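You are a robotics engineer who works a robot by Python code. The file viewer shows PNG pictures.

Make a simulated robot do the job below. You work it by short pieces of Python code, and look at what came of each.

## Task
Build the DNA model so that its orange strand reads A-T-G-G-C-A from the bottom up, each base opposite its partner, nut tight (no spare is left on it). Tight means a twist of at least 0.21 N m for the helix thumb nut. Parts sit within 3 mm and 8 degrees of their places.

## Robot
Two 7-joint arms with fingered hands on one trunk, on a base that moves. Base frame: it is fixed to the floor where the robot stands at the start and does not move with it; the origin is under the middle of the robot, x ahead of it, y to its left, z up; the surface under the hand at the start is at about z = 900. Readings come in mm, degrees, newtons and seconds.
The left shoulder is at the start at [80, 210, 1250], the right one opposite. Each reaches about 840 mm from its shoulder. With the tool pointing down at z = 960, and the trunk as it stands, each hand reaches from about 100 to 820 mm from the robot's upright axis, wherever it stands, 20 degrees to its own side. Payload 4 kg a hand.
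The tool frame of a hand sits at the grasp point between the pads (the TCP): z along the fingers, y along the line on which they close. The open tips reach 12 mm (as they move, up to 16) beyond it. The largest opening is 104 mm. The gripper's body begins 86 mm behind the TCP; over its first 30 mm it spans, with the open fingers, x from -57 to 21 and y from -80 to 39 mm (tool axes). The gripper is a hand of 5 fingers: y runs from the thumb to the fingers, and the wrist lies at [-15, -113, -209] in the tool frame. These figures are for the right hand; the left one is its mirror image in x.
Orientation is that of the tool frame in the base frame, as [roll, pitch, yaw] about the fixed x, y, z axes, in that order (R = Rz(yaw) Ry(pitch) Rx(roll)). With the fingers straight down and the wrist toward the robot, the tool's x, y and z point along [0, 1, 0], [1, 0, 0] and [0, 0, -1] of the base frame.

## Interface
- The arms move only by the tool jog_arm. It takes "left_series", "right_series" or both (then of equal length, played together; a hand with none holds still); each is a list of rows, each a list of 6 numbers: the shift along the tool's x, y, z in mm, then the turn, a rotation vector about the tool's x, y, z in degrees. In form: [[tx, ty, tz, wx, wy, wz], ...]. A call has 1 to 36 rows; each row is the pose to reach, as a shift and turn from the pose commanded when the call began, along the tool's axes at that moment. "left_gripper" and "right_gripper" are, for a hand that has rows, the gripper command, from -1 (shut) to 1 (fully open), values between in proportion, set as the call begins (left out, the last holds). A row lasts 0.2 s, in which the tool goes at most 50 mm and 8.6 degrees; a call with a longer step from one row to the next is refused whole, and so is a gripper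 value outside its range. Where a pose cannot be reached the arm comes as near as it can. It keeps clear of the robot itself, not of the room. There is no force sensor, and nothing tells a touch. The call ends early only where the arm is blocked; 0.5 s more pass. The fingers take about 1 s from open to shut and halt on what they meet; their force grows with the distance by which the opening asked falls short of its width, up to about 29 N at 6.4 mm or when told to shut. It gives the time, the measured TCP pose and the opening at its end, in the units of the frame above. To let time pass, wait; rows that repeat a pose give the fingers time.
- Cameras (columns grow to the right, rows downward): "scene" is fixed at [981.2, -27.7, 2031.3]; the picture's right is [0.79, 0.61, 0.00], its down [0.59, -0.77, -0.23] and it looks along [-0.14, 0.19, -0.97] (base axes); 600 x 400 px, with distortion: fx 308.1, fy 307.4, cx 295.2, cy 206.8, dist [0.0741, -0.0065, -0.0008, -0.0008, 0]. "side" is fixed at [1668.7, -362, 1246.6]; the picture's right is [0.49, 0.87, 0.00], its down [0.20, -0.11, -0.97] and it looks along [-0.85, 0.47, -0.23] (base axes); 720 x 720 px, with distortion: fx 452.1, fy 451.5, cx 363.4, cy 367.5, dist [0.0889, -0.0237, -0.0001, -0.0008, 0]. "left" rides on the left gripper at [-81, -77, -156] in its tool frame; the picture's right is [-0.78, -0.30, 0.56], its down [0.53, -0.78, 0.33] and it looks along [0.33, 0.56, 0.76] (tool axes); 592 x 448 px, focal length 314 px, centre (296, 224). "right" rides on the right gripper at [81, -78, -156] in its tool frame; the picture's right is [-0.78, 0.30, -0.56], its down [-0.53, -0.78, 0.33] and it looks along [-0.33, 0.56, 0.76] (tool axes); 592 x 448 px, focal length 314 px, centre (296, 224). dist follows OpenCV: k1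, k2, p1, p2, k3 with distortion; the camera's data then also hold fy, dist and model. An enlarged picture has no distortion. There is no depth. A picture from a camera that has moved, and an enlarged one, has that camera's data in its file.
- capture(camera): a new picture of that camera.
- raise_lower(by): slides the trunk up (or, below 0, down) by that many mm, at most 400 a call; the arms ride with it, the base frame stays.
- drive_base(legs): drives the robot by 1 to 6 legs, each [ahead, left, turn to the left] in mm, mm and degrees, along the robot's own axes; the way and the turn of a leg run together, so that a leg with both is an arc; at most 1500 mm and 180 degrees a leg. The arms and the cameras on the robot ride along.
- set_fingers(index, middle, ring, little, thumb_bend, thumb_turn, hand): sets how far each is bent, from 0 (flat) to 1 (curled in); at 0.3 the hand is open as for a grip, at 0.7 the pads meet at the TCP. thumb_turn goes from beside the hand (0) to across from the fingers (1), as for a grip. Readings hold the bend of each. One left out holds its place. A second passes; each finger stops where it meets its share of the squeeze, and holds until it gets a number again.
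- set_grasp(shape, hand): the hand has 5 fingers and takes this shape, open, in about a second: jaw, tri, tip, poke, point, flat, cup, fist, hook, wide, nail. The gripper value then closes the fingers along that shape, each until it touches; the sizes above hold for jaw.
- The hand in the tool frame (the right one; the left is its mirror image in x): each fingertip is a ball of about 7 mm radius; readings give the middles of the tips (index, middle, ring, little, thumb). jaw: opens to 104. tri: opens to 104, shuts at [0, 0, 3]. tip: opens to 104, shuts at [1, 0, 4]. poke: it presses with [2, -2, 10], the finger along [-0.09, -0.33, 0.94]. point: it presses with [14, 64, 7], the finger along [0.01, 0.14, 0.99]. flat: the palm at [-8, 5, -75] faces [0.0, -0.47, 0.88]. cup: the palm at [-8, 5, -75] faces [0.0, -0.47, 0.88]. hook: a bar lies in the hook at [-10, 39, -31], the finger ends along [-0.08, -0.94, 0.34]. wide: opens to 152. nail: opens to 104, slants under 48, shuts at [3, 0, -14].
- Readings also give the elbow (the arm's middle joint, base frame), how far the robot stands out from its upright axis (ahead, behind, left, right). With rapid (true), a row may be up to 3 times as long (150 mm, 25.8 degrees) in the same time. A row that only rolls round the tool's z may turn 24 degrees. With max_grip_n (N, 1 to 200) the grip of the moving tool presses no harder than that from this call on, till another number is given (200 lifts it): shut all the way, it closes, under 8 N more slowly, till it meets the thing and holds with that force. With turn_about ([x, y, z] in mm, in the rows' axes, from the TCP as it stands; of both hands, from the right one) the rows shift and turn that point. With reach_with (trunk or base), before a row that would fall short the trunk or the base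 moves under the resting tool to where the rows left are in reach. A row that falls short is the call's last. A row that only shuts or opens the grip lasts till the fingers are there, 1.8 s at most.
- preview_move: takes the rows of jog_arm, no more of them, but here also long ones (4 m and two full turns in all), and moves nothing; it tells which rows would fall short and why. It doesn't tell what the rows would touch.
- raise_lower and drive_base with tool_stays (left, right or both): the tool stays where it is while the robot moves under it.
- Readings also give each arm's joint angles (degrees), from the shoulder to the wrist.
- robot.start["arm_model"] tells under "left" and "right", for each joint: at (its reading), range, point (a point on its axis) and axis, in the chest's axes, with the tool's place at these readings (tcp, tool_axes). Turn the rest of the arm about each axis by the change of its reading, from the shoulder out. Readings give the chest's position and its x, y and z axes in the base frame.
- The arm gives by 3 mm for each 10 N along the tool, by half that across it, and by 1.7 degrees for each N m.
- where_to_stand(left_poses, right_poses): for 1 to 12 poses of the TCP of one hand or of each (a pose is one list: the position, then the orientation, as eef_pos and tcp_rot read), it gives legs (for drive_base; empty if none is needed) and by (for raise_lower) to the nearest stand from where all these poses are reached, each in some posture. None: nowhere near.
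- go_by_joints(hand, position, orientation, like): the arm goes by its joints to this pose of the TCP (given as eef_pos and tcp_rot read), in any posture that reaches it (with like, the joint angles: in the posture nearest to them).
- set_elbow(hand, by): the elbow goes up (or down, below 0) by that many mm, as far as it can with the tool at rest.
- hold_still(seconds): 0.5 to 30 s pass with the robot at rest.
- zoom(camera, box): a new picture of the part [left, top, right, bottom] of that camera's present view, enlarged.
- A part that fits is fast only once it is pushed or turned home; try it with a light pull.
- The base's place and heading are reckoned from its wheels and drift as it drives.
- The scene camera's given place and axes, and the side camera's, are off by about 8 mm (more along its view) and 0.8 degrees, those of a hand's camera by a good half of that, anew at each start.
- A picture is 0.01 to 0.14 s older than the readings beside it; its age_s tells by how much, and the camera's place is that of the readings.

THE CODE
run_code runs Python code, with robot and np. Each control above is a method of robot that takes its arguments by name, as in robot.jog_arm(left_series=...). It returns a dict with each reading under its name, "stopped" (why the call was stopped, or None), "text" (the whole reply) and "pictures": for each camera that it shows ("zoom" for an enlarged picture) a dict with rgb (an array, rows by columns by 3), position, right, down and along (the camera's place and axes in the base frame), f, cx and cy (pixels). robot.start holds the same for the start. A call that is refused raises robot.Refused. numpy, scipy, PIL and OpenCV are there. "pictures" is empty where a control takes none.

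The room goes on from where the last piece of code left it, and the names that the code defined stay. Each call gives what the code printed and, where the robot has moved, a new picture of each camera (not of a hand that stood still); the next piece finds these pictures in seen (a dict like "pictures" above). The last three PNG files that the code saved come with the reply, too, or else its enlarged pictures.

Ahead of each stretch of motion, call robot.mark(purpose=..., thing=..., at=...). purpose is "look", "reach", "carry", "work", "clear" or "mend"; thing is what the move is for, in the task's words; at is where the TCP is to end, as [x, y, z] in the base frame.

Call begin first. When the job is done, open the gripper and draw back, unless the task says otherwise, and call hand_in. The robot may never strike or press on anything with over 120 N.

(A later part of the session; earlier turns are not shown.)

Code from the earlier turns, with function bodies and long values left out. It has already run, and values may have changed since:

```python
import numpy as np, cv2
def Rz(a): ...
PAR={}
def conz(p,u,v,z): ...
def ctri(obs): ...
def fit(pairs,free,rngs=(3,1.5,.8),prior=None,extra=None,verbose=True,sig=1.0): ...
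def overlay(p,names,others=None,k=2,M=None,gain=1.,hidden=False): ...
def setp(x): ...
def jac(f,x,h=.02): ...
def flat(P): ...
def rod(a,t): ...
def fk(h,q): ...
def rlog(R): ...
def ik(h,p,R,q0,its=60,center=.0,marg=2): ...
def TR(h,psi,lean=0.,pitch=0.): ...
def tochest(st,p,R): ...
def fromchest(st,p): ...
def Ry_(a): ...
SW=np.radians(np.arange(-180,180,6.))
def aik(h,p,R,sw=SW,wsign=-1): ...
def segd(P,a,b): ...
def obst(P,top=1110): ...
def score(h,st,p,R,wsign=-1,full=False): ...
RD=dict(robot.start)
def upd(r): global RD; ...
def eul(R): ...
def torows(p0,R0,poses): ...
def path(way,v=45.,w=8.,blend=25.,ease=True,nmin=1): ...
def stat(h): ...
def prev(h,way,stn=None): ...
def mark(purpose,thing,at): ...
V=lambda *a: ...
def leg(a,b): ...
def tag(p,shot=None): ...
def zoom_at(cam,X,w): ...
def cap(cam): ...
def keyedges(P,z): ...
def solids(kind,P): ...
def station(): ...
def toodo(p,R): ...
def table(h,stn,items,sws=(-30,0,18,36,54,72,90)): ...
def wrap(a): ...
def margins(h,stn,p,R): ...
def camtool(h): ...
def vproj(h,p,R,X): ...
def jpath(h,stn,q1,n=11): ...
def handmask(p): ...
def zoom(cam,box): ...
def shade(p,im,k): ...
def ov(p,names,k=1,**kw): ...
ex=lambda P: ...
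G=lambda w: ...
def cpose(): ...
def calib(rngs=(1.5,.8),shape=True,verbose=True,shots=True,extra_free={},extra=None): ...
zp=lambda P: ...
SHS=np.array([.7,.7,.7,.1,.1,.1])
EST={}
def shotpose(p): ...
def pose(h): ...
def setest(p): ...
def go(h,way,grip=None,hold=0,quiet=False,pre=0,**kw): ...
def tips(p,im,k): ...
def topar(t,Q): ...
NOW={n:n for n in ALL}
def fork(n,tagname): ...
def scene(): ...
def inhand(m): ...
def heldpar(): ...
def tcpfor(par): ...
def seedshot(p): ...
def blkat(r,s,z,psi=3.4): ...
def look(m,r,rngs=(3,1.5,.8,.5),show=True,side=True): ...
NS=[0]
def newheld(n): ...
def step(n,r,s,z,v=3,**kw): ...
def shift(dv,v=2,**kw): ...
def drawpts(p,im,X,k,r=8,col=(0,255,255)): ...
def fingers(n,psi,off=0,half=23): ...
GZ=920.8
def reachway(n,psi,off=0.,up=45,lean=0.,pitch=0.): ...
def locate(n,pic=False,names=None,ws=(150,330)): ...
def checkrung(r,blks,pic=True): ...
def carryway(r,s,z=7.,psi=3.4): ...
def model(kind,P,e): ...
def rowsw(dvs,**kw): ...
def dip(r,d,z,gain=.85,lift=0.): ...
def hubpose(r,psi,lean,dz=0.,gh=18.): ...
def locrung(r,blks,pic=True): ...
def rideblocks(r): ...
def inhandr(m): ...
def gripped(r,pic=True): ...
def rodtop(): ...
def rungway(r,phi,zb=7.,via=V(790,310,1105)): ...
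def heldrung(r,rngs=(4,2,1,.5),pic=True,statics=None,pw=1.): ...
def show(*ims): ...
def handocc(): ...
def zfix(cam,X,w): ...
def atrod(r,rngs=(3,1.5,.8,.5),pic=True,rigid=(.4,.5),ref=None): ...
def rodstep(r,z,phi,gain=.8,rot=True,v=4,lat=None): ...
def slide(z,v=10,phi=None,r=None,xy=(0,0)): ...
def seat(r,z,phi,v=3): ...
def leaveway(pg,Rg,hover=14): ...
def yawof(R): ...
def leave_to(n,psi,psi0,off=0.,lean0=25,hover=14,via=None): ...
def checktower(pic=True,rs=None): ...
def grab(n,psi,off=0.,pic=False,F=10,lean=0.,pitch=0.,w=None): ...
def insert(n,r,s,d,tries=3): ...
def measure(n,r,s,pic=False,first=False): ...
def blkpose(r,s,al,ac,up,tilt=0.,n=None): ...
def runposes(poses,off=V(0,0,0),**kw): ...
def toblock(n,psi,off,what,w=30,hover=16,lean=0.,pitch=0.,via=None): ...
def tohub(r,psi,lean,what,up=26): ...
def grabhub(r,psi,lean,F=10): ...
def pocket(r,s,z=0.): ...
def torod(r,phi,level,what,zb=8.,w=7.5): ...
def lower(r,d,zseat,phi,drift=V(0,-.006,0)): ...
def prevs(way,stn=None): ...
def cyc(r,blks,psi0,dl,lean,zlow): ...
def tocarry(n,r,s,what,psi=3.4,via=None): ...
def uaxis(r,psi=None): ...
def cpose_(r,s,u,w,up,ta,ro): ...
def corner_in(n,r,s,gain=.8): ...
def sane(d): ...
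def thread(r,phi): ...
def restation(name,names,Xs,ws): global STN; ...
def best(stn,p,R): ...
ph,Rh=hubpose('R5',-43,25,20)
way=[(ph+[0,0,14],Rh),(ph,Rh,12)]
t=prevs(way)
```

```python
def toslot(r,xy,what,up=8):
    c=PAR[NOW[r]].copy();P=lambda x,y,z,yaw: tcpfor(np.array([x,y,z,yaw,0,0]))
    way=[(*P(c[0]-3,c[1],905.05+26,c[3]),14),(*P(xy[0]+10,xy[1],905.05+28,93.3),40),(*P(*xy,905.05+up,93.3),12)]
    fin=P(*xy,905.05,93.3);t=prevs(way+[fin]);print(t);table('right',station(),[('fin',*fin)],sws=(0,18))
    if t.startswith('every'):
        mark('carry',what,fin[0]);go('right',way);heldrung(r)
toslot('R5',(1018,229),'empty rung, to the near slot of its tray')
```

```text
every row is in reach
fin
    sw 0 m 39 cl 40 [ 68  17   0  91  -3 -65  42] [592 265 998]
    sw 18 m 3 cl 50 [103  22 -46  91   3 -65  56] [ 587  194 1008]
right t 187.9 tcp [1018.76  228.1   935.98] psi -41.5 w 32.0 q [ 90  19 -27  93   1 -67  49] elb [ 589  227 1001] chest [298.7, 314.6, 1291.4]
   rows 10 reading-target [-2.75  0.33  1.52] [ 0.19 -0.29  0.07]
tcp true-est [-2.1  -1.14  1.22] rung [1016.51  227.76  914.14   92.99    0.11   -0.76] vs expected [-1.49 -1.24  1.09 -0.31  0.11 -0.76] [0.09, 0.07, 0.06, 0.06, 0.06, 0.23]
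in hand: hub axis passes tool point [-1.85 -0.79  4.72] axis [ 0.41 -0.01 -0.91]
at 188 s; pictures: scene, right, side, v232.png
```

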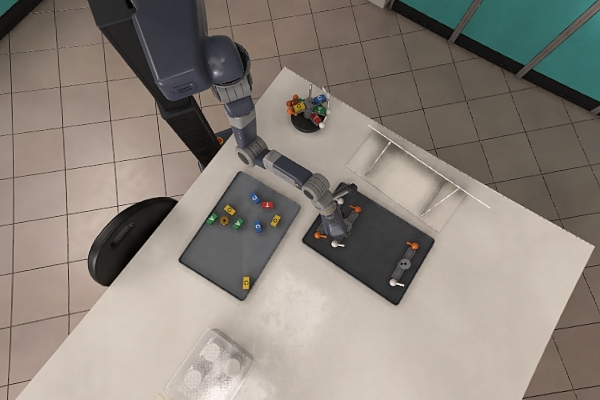

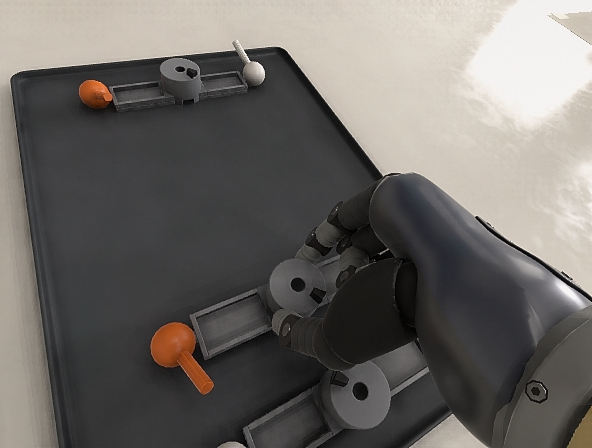

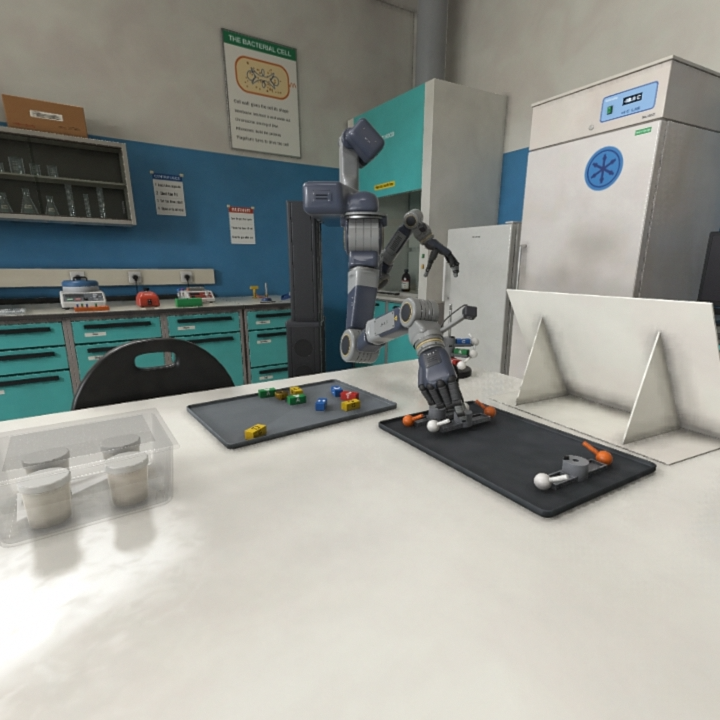

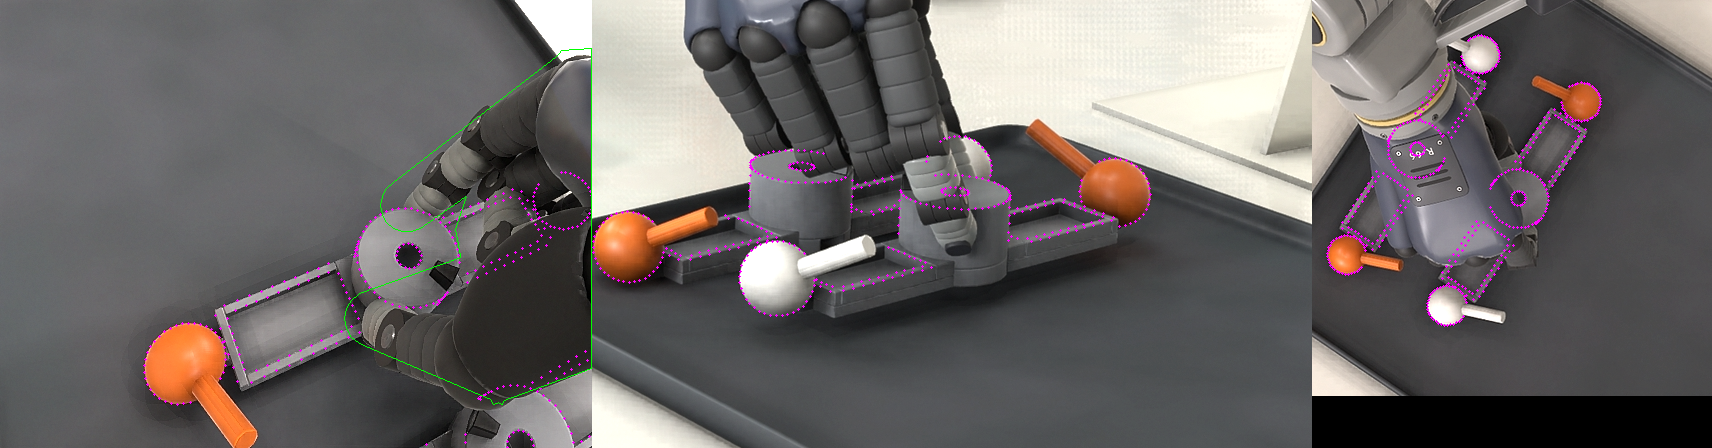

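```python
def setdown(r):
    dz=905.05-PAR[NOW[r]][2]-.4;rowsw([V(0,0,dz*k) for k in (.35,.7,.9,1)]);NS[0]+=1;m=fork(r,'d%d'%NS[0]);PAR[m][2]=905.05;PAR[m][4:]=0
setdown('R5')
p0,R0=pose('right');ph,Rh=hubpose('R6',-47,30,22);DZ=38
way=[(p0+[0,0,34],R0,16),(p0+[50,3,58],R0,40),(ph+[0,0,DZ],Rh)];t=prevs(way);print(t,prevs([hubpose('R6',-47,30,-3)],(*station()[:3],1291-DZ)))
if t.startswith('every'):
    mark('reach','last rung at the far end of the tray',hubpose('R6',-47,30)[0]);go('right',way,grip=G(46),pre=2)
    upd(robot.raise_lower(by=-DZ));stat('right');locrung('R6',[]);print(pose('right')[0]-hubpose('R6',-47,30)[0])
```

```text
cmd [ 0.    0.   -9.49] [89.9, 18.4, -27.4, 91.6, 0.7, -64.9, 49.2]
every row is in reach every row is in reach
right t 193.8 tcp [1253.89  242.42  986.09] psi -47.0 w 46.0 q [ 67  68 -23  20   7 -42  65] elb [ 788  239 1158] chest [300.7, 315.5, 1291.4]
   rows 12 reading-target [ 2.58  3.1  -0.39] [0.13 0.12 0.29]
right t 194.9 tcp [1254.87  244.23  948.7 ] psi -46.7 w 46.0 q [ 67  68 -24  20   7 -42  65] elb [ 789  235 1124] chest [300.3, 315.9, 1253.9]
tcp true-est [ 0.63 -0.57 -0.19] rung moved [-0.01  0.01  0.01]
[ 1.61  1.23 22.43]
at 195 s; pictures: scene, right, left, side, v235.png
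```

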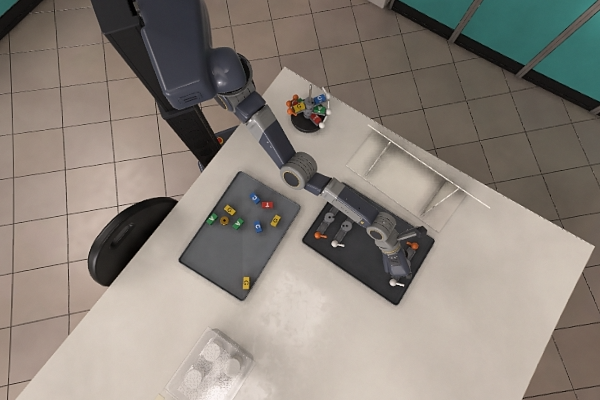

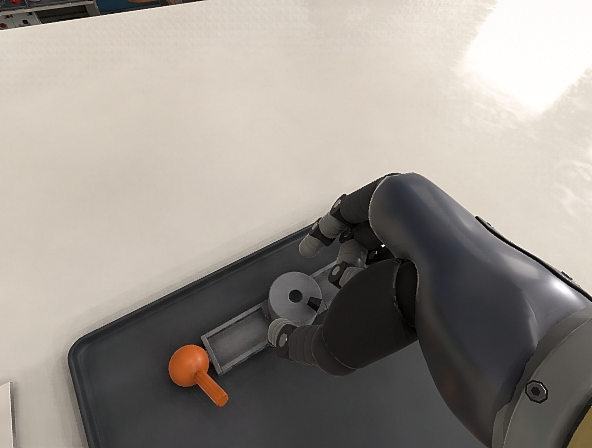

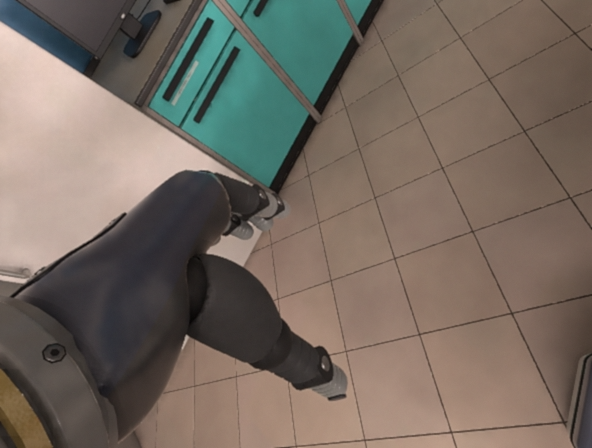

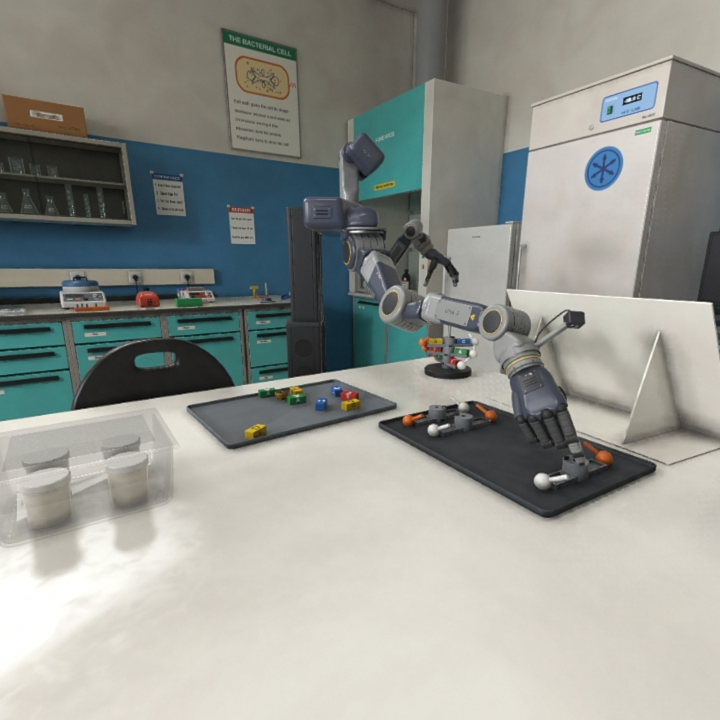

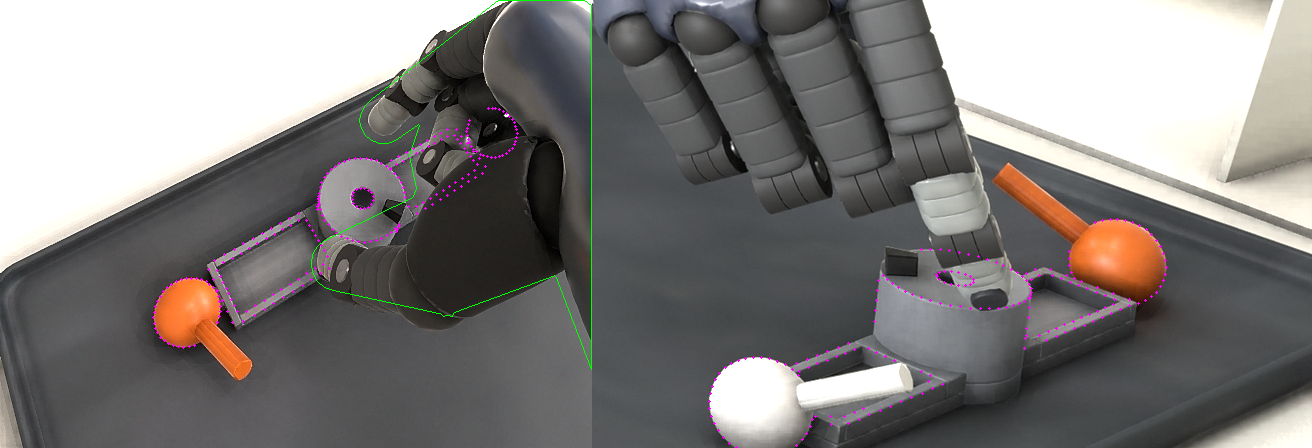

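```python
grabhub('R6',-47,30)
```

```text
29.9 [0.9, 22.3, 4.0] [0.0, -23.4, 3.1]
tcp true-est [-0.62  1.66 -0.68] rung moved [-0.83  0.48  0.04 -1.44  0.01 -0.04] [0.08, 0.09, 0.07, 0.05, 0.05, 0.22]
in hand: hub axis passes tool point [-0.48  0.72  2.38] axis [ 0.5  -0.   -0.87]
at 198 s; pictures: scene, right, side, v237.png
```

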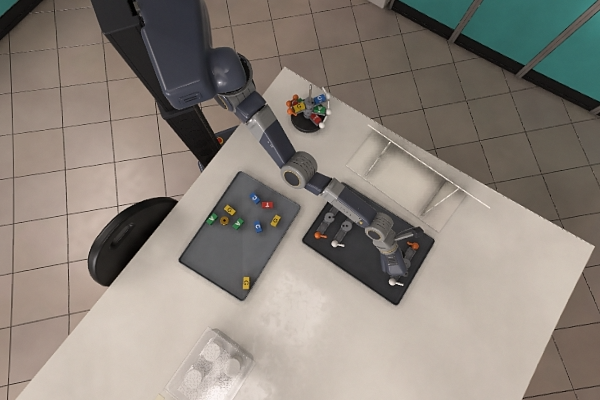

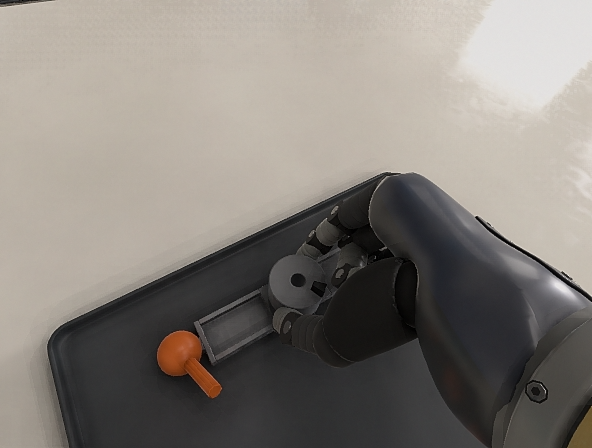

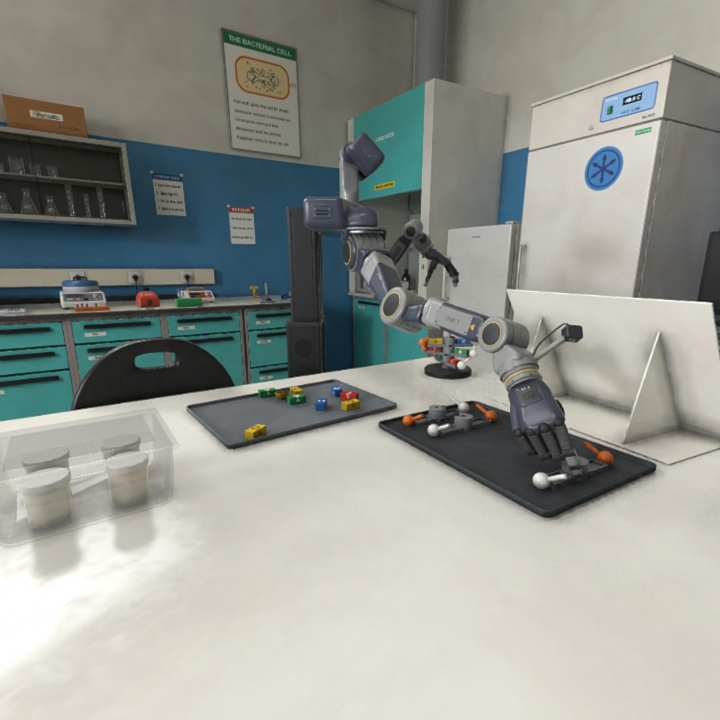

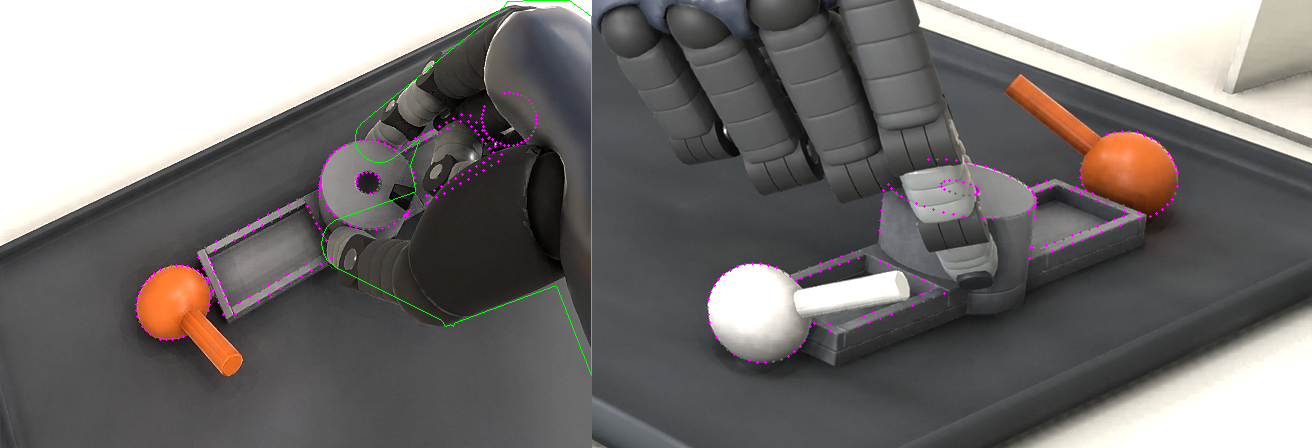

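```python
toslot('R6',(1082,232),'empty rung, to the near slot of its tray')
```

```text
every row is in reach
fin
    sw 0 m 40 cl 20 [ 66  27   0  82  -5 -64  50] [645 261 978]
    sw 18 m 17 cl 30 [ 89  31 -34  82   3 -64  63] [641 196 988]
right t 200.3 tcp [1080.95  231.96  933.35] psi -45.7 w 29.3 q [ 85  30 -26  83   2 -66  59] elb [639 210 985] chest [299.8, 316.0, 1253.6]
   rows 10 reading-target [ 0.57 -0.79  0.75] [-0.16 -0.01  0.1 ]
tcp true-est [-0.49 -1.21  0.46] rung [1081.83  230.69  912.53   93.29    0.02    0.29] vs expected [-0.17 -1.31 -0.52 -0.01  0.02  0.29] [0.1, 0.09, 0.07, 0.07, 0.06, 0.26]
in hand: hub axis passes tool point [-0.75  1.1   3.34] axis [ 0.5  -0.   -0.87]
at 200 s; pictures: scene, right, side, v239.png
```

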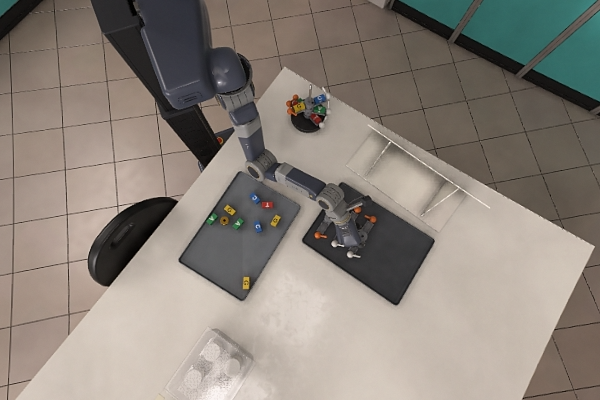

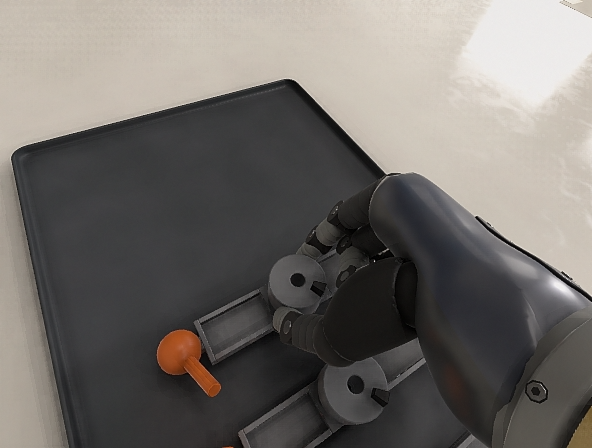

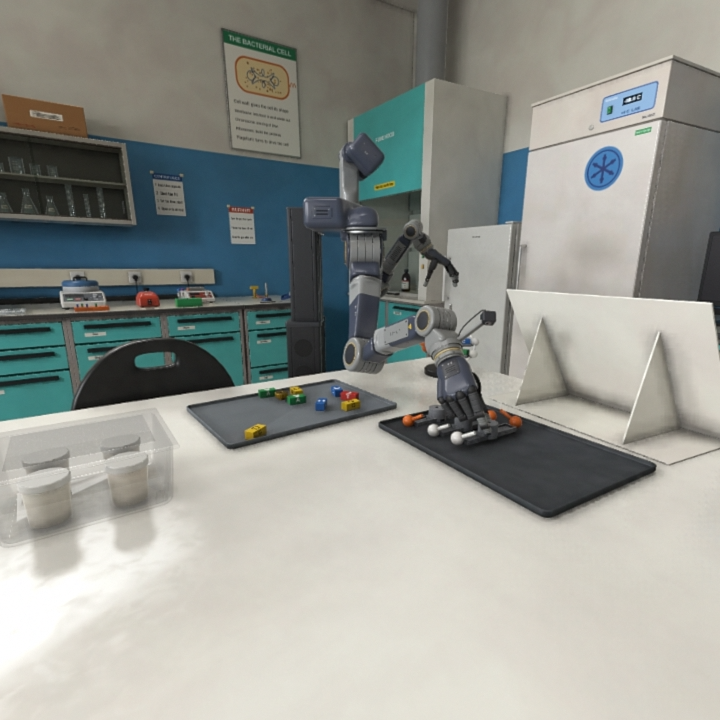

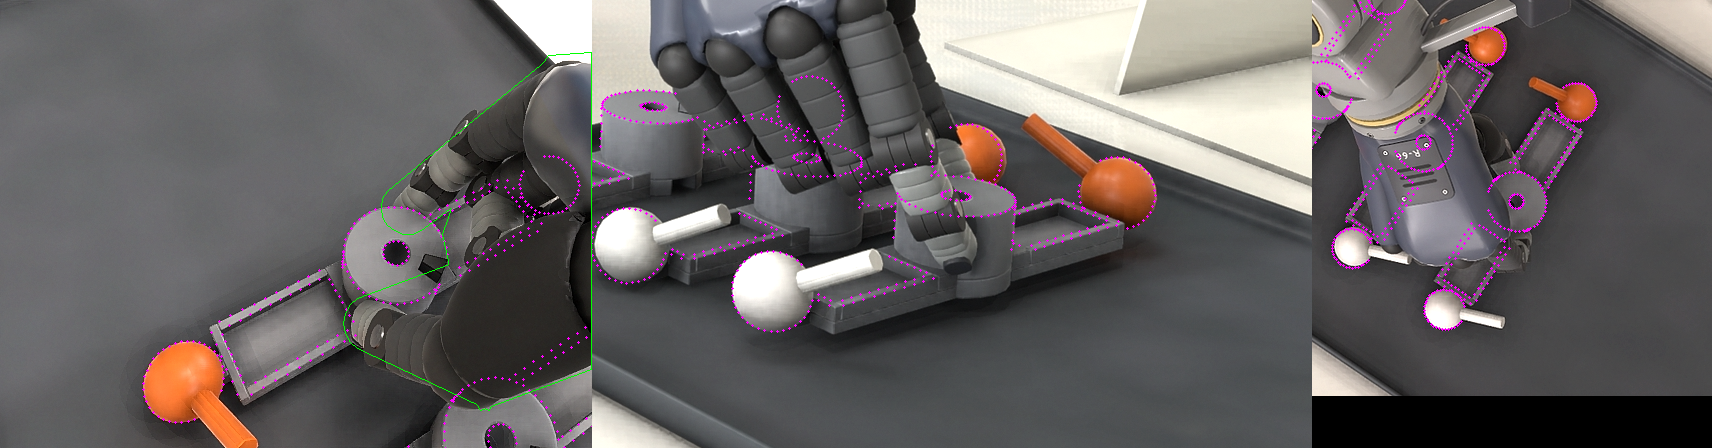

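```python
setdown('R6')
p0,R0=pose('right');mark('clear','empty rung',p0+[0,0,160])
go('right',[(p0+[0,0,24],R0,12)],grip=G(46),pre=2,quiet=True)
upd(robot.raise_lower(by=132));stat('right')
sc_=cap('scene');sd_=cap('side')
for uv in ((214,329),(253,357),(185,365)): print([conz(sc_,*uv,z).round() for z in (950,1000)])
print(ctri([(sc_,214,329),(sd_,162,412)]) if False else '')
```

```text
cmd [ 0.    0.   -7.88] [84.6, 29.9, -26.3, 82.1, 1.8, -64.2, 59.4]
right t 206.1 tcp [1080.71  230.68 1079.9 ] psi -45.7 w 45.0 q [ 85  32 -27  84   3 -68  60] elb [ 646  208 1122] chest [299.1, 315.7, 1384.6]
[array([ 870., -325.,  950.]), array([ 875., -311., 1000.])]
[array([1027., -313.,  950.]), array([1025., -300., 1000.])]
[array([ 868., -465.,  950.]), array([ 873., -445., 1000.])]
at 206 s; pictures: scene, right, left, side
```

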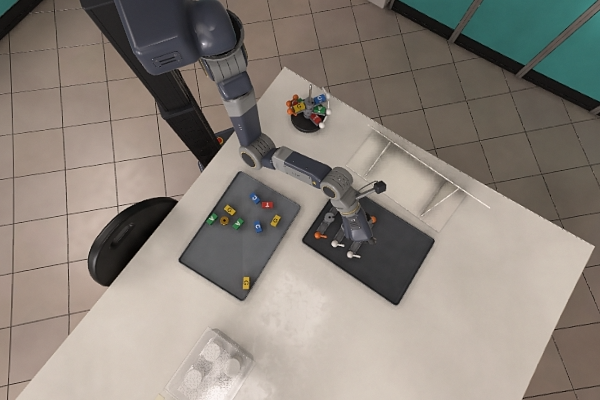

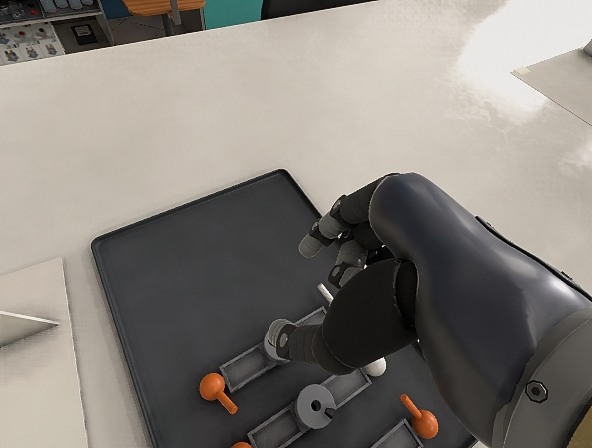

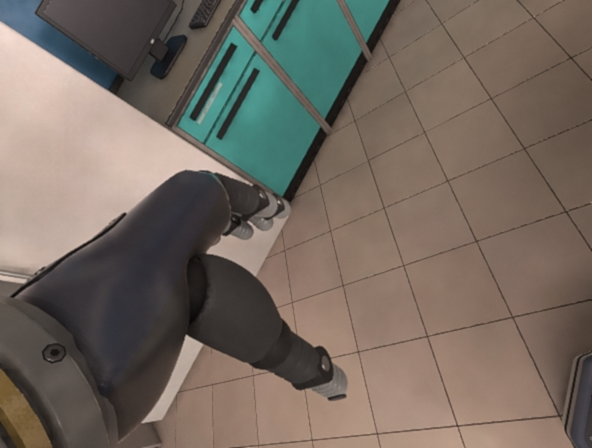

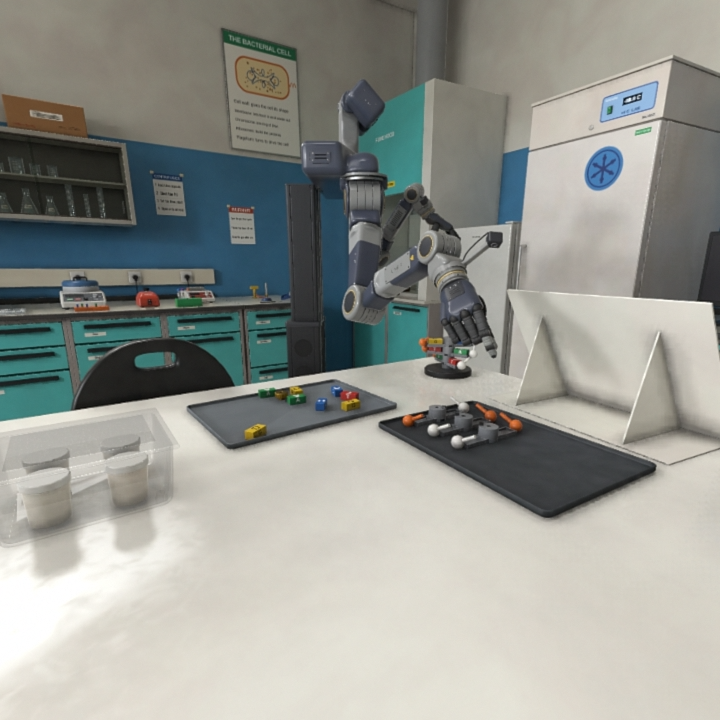

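```python
cap('right');ps=[zoom_at('right',V(1050,240,915),220),zoom('right',[0,0,592,448])];fx=[zfix('side',V(1015,225,915),150),zfix('scene',V(1015,225,915),90)]
seedshot(ps[0]);k=ps[0]['shot'];sd0=PAR[k].copy();NS[0]+=1;ms=[fork(q,'e%d'%NS[0]) for q in ('R5','R6')];b=[PAR[m].copy() for m in ms]
M,SD=fit([(p,ms+[NOW['R1']],scene()) for p in ps+fx],{k:list(range(6)),**{m:[0,1,3] for m in ms}},rngs=(3,1.5,.8,.5),prior={k:(sd0,SHS*3)},verbose=False)
for m,x in zip(ms,b): print(PAR[m],PAR[m]-x)
s=RD['robot x, y, heading'];L=leg(s,(291,287,27.2));print(s,L)
mark('reach','base G',V(*PAR['G4'][:2],GZ))
r=upd(robot.drive_base(legs=[L]));print(RD['stopped'],RD['robot x, y, heading']);stat('right')
```

```text
[1016.92  229.36  905.05   92.74    0.      0.  ] [ 0.4   1.6   0.   -0.26  0.    0.  ]
[1082.55  231.74  905.05   93.14    0.      0.  ] [ 0.72  1.05  0.   -0.14  0.    0.  ]
[297.5, 310.0, 59.8] [-20.826887186076178, -12.375565153546304, -32.599999999999994]
None [289.4, 290.3, 28.1]
right t 208.2 tcp [ 914.53 -190.1  1080.1 ] psi -77.5 w 45.0 q [ 85  32 -27  84   3 -68  60] elb [ 533   17 1121] chest [293.1, 292.2, 1384.4]
at 208 s; pictures: scene, right, left, side, 723_zoom.png, 724_zoom.png, 725_zoom.png
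```

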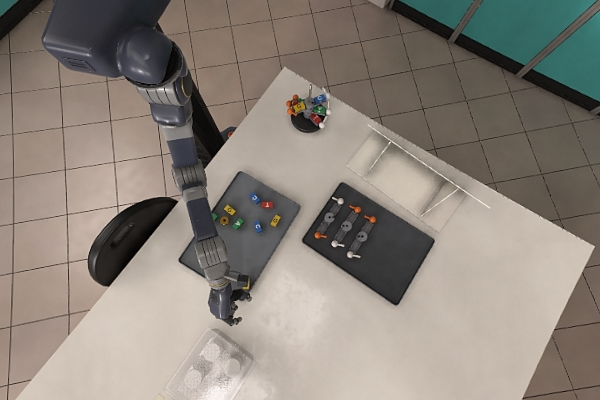

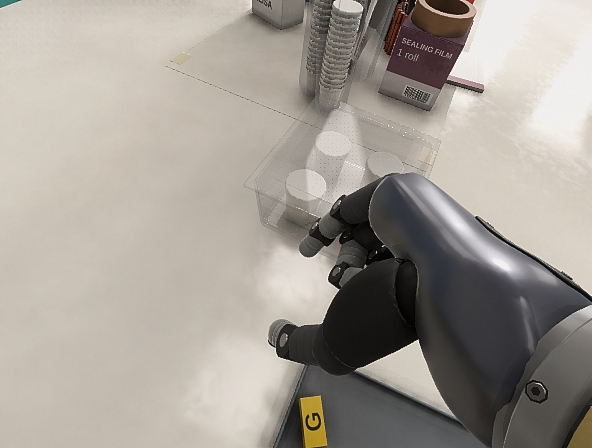

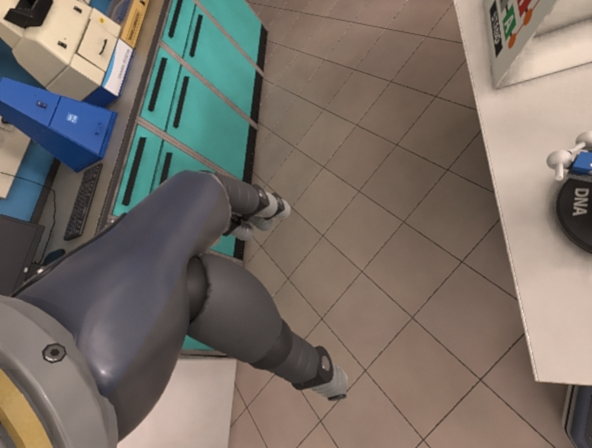

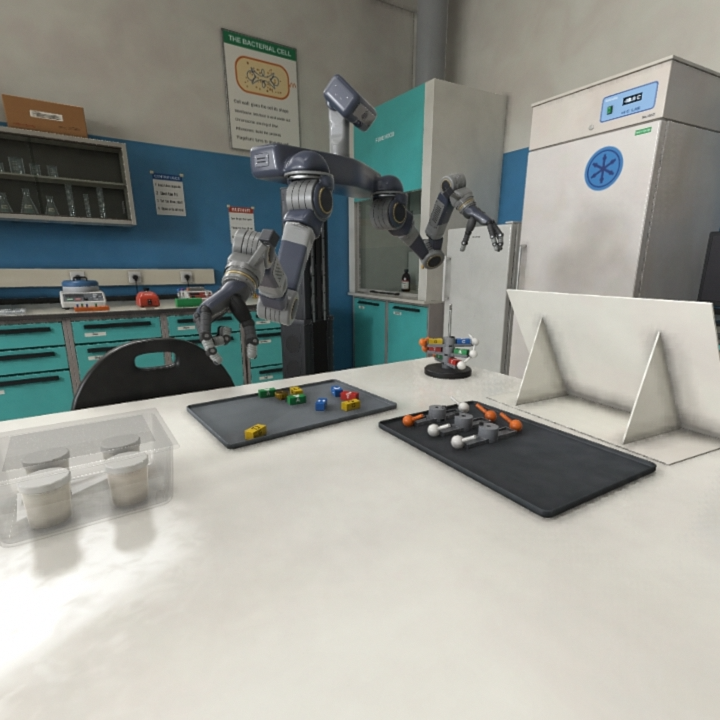

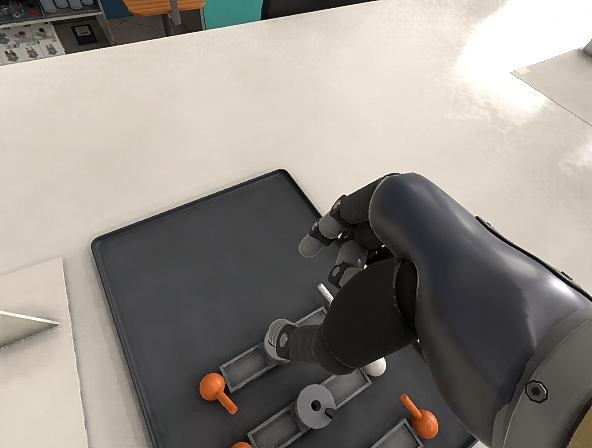

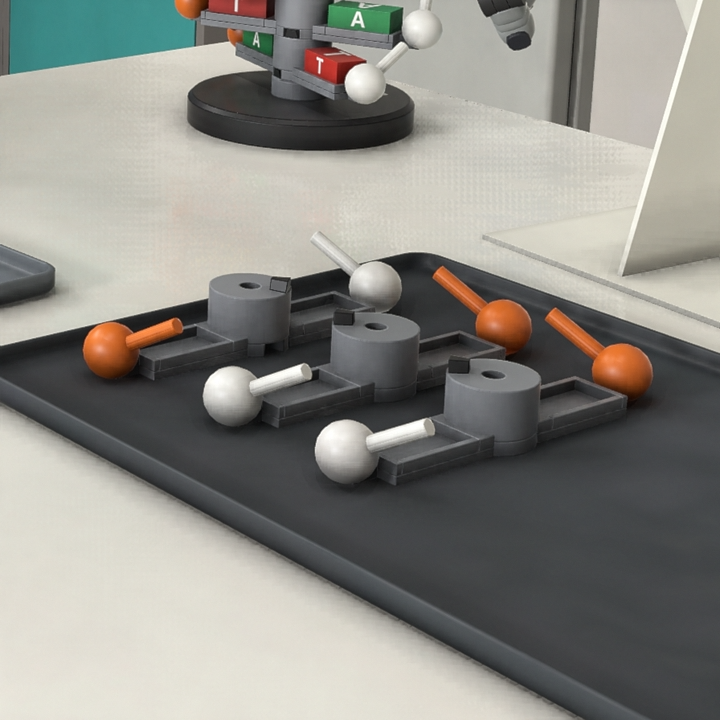

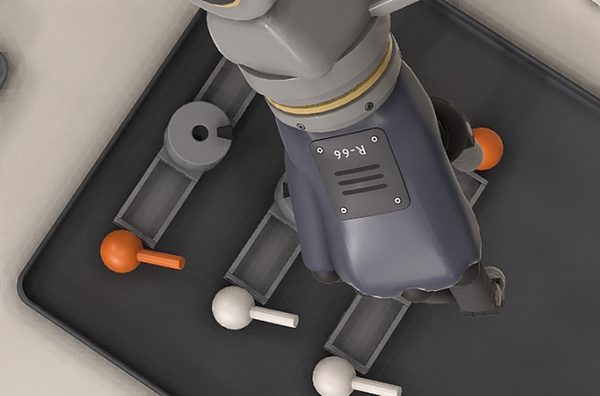

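```python
PAR['s3']=PAR['s2'].copy();STN='s3';EST['t']=None
ps,pt,Rt,e0,R0=restation('s3',['G4'],[PAR['G4'][:3]+[0,0,8]],[160])
cap('side');cap('scene');X=PAR['G4'][:3]+[0,0,8]
za=zoom_at('side',X,80);
ims=[]
for z in (ps[0],za):
    im=overlay(z,['G4'],k=1,gain=1.4);ims.append(drawpts(z,im,fingers('G4',36.4,5,23),1))
show(*ims)
pg=V(*PAR['G4'][:2],GZ)+Rz(126.4)@V(5,0,0);Rg=TR('right',36.4)
table('right',station(),[('G4',pg,Rg)],sws=(-30,-18,0,18,36))
print(prevs([(pg+[0,0,55],Rg),(pg,Rg)]))
```

```text
tcp true-est [ 0.48 -0.52  0.2 ] [ 0.01 -0.03  0.03] sd [1.16, 1.17, 1.21, 0.19, 0.19, 0.26] med 0.102
G4
    sw -30 m 27 cl 159 [  62   43   40   45   10  -88 -101] [ 632   43 1155]
    sw -18 m 28 cl 131 [ 67  41  25  45  21 -87 -96] [ 609   31 1145]
    sw 0 m 29 cl 93 [ 78  39   0  45  37 -83 -90] [ 576    7 1140]
    sw 18 m 18 cl 67 [ 88  41 -25  45  53 -78 -86] [ 546  -22 1145]
    sw 36 m 10 cl 64 [ 96  45 -47  45  69 -72 -82] [ 524  -53 1162]
every row is in reach
at 208 s; pictures: scene, side, v242.png
```

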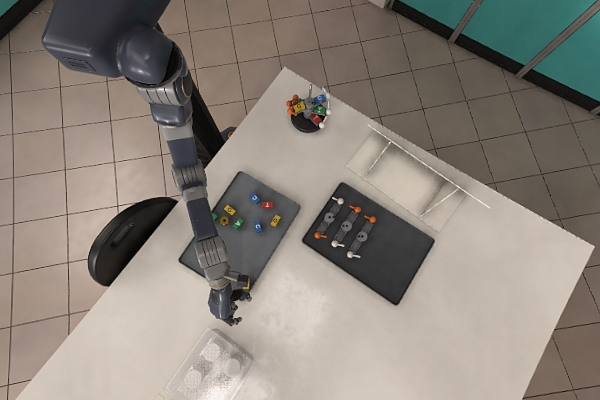

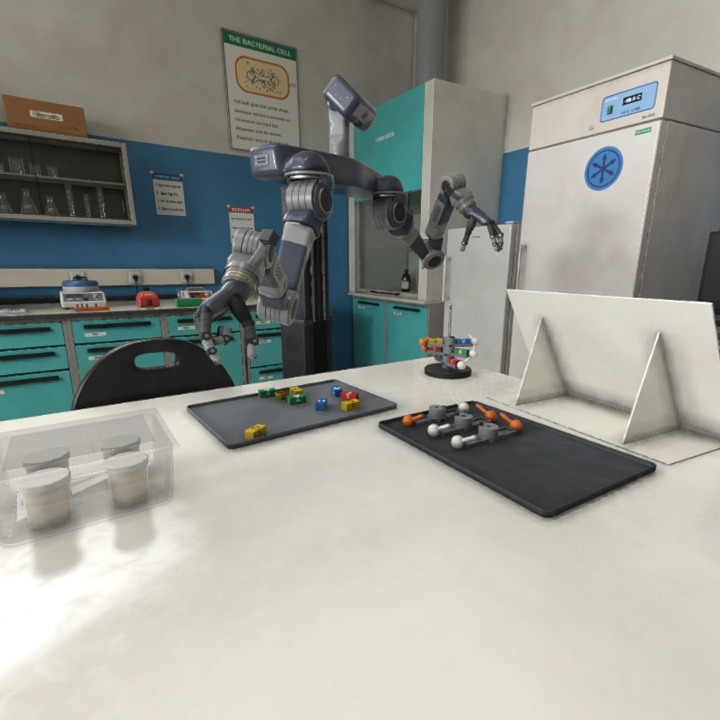

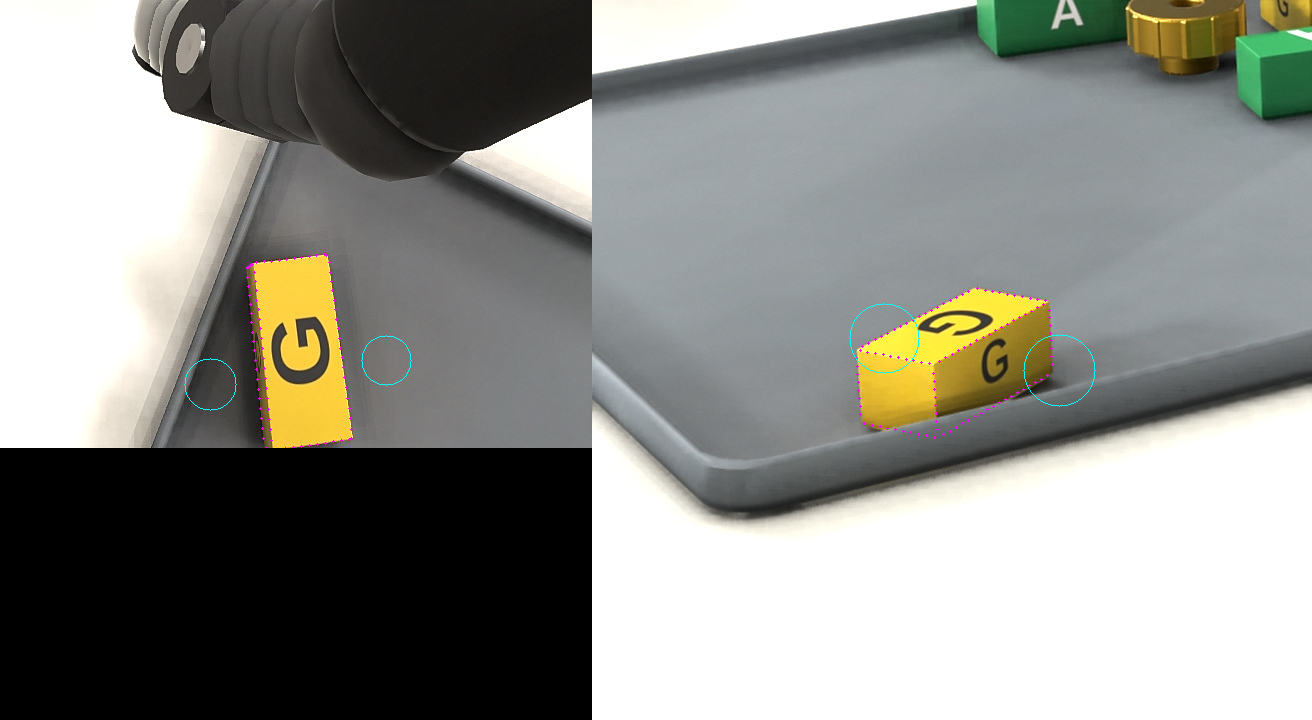

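```python
setest(ps[0])
pg=V(*PAR['G4'][:2],GZ)+Rz(126.4)@V(6,0,0);Rg=TR('right',36.4)
way=[(pg+[0,0,50],Rg),(pg+[0,0,17],Rg,20)];t=prevs(way+[(pg,Rg)]);print(t)
mark('reach','base G',pg);go('right',way,grip=G(30));locate('G4',True);print(pose('right')[0]-pg)
```

```text
every row is in reach
right t 212.2 tcp [ 851.21 -143.01  937.8 ] psi 36.4 w 28.8 q [ 89  41 -25  49  53 -81 -83] elb [ 542  -22 1146] chest [294.8, 292.5, 1383.7]
   rows 18 reading-target [0.8  0.74 0.5 ] [-0.02 -0.14 -0.21]
tcp true-est [-0.48 -0.44 -0.68] [-0.04  0.07 -0.19] shot [-0.65  0.28 -0.26 -0.    0.08  0.04] sd [0.54, 0.45, 0.34] med 0.074
[-0.48 -0.44 16.32]
at 212 s; pictures: scene, right, side, v243.png
```

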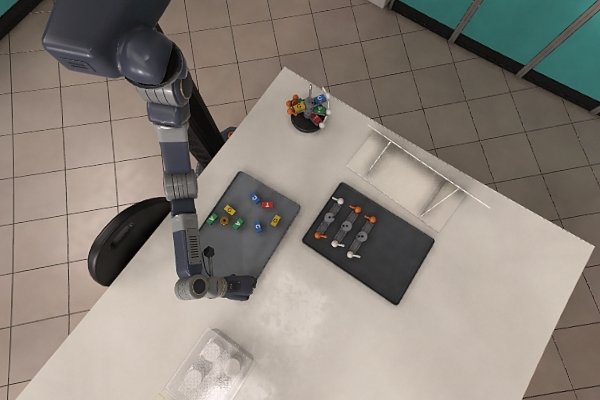

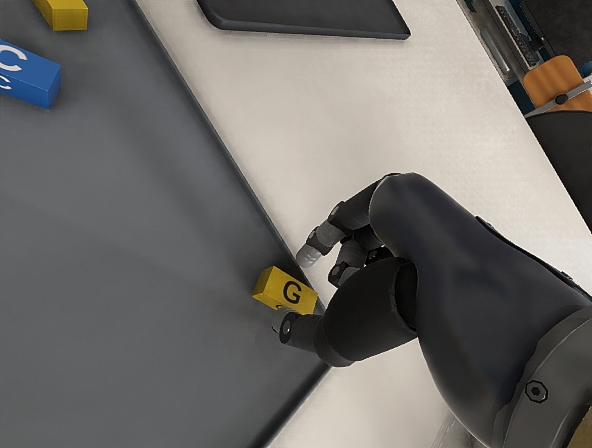

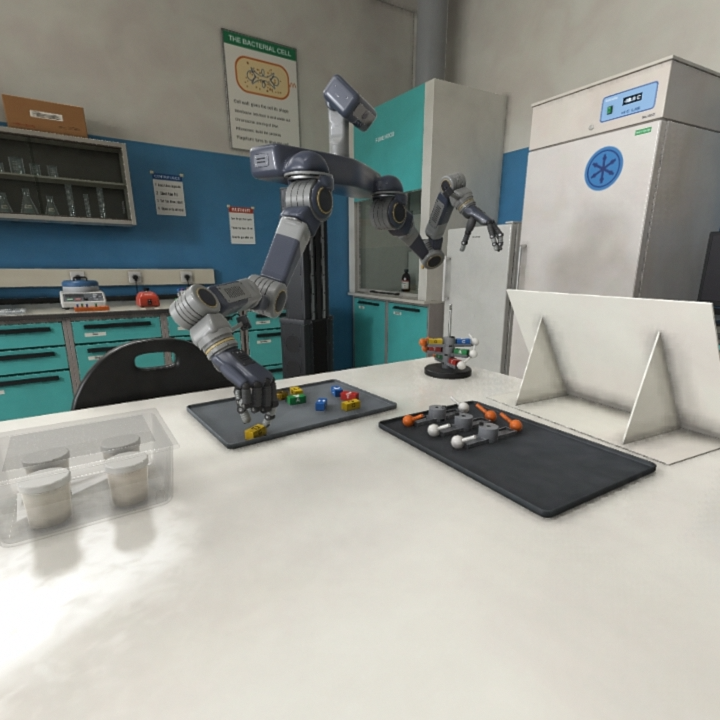

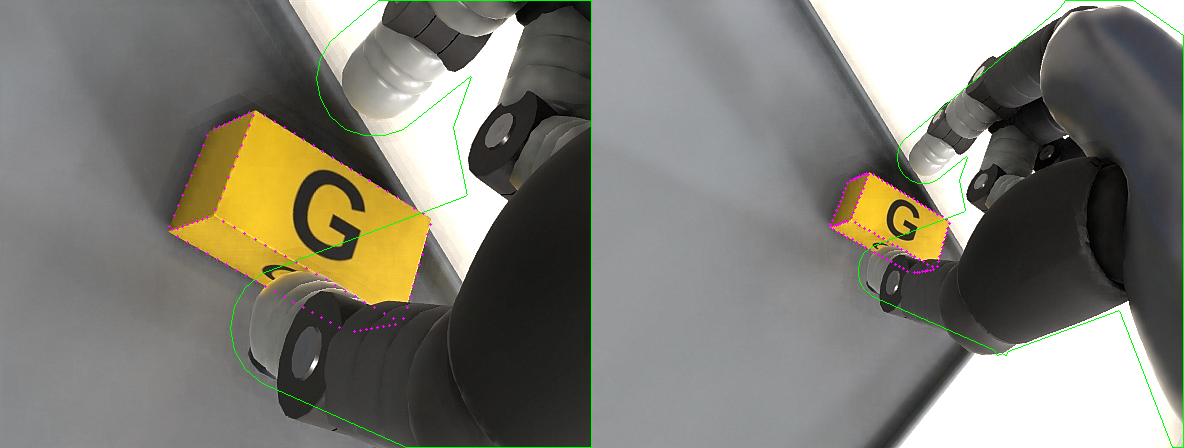

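```python
ok=grab('G4',36.4,6,pic=True);print(ok)
if ok:
    d=tocarry('G4','R6',-1,'base G to the white side of the fifth rung');print(d)
```

```text
width 15.4 [-0.5, 14.3, 3.5] [0.0, -16.0, 4.0]
base moved [-1.9  -0.66  0.26  1.11  0.25  0.36] tcp [-1.77 -0.93 -0.69]
in hand [-5.69  0.06 14.22] axes [-0.05  0.48 -1.05]
True
right t 218.2 tcp [1085.79  196.26  940.2 ] psi 1.6 w 15.2 q [ 38  42 -27  43  19 -37   8] elb [ 646  104 1155] chest [295.4, 293.2, 1385.0]
   rows 16 reading-target [2.68 1.74 4.21] [ 0.36 -0.12  0.04]
in hand [-5.78  0.27 14.64] axes [-0.19  0.91 -0.24]
tcp true-est [-1.25  0.15 -1.12] rung moved [ 0.01  0.05 -0.  ] | along,across,up,top corner [ 1.59 -2.28 14.98 19.03] yaw -0.78 tilt [ 8.13 -7.44] n 120 med 0.049
[[-18.42 -12.07  13.62]
 [-17.97   7.67  10.93]
 [ 21.14 -12.24  19.03]
 [ 21.59   7.51  16.35]]
[ 1.59 -2.28 14.98 19.03]
at 218 s; pictures: scene, right, side, v245.png, v248.png
```

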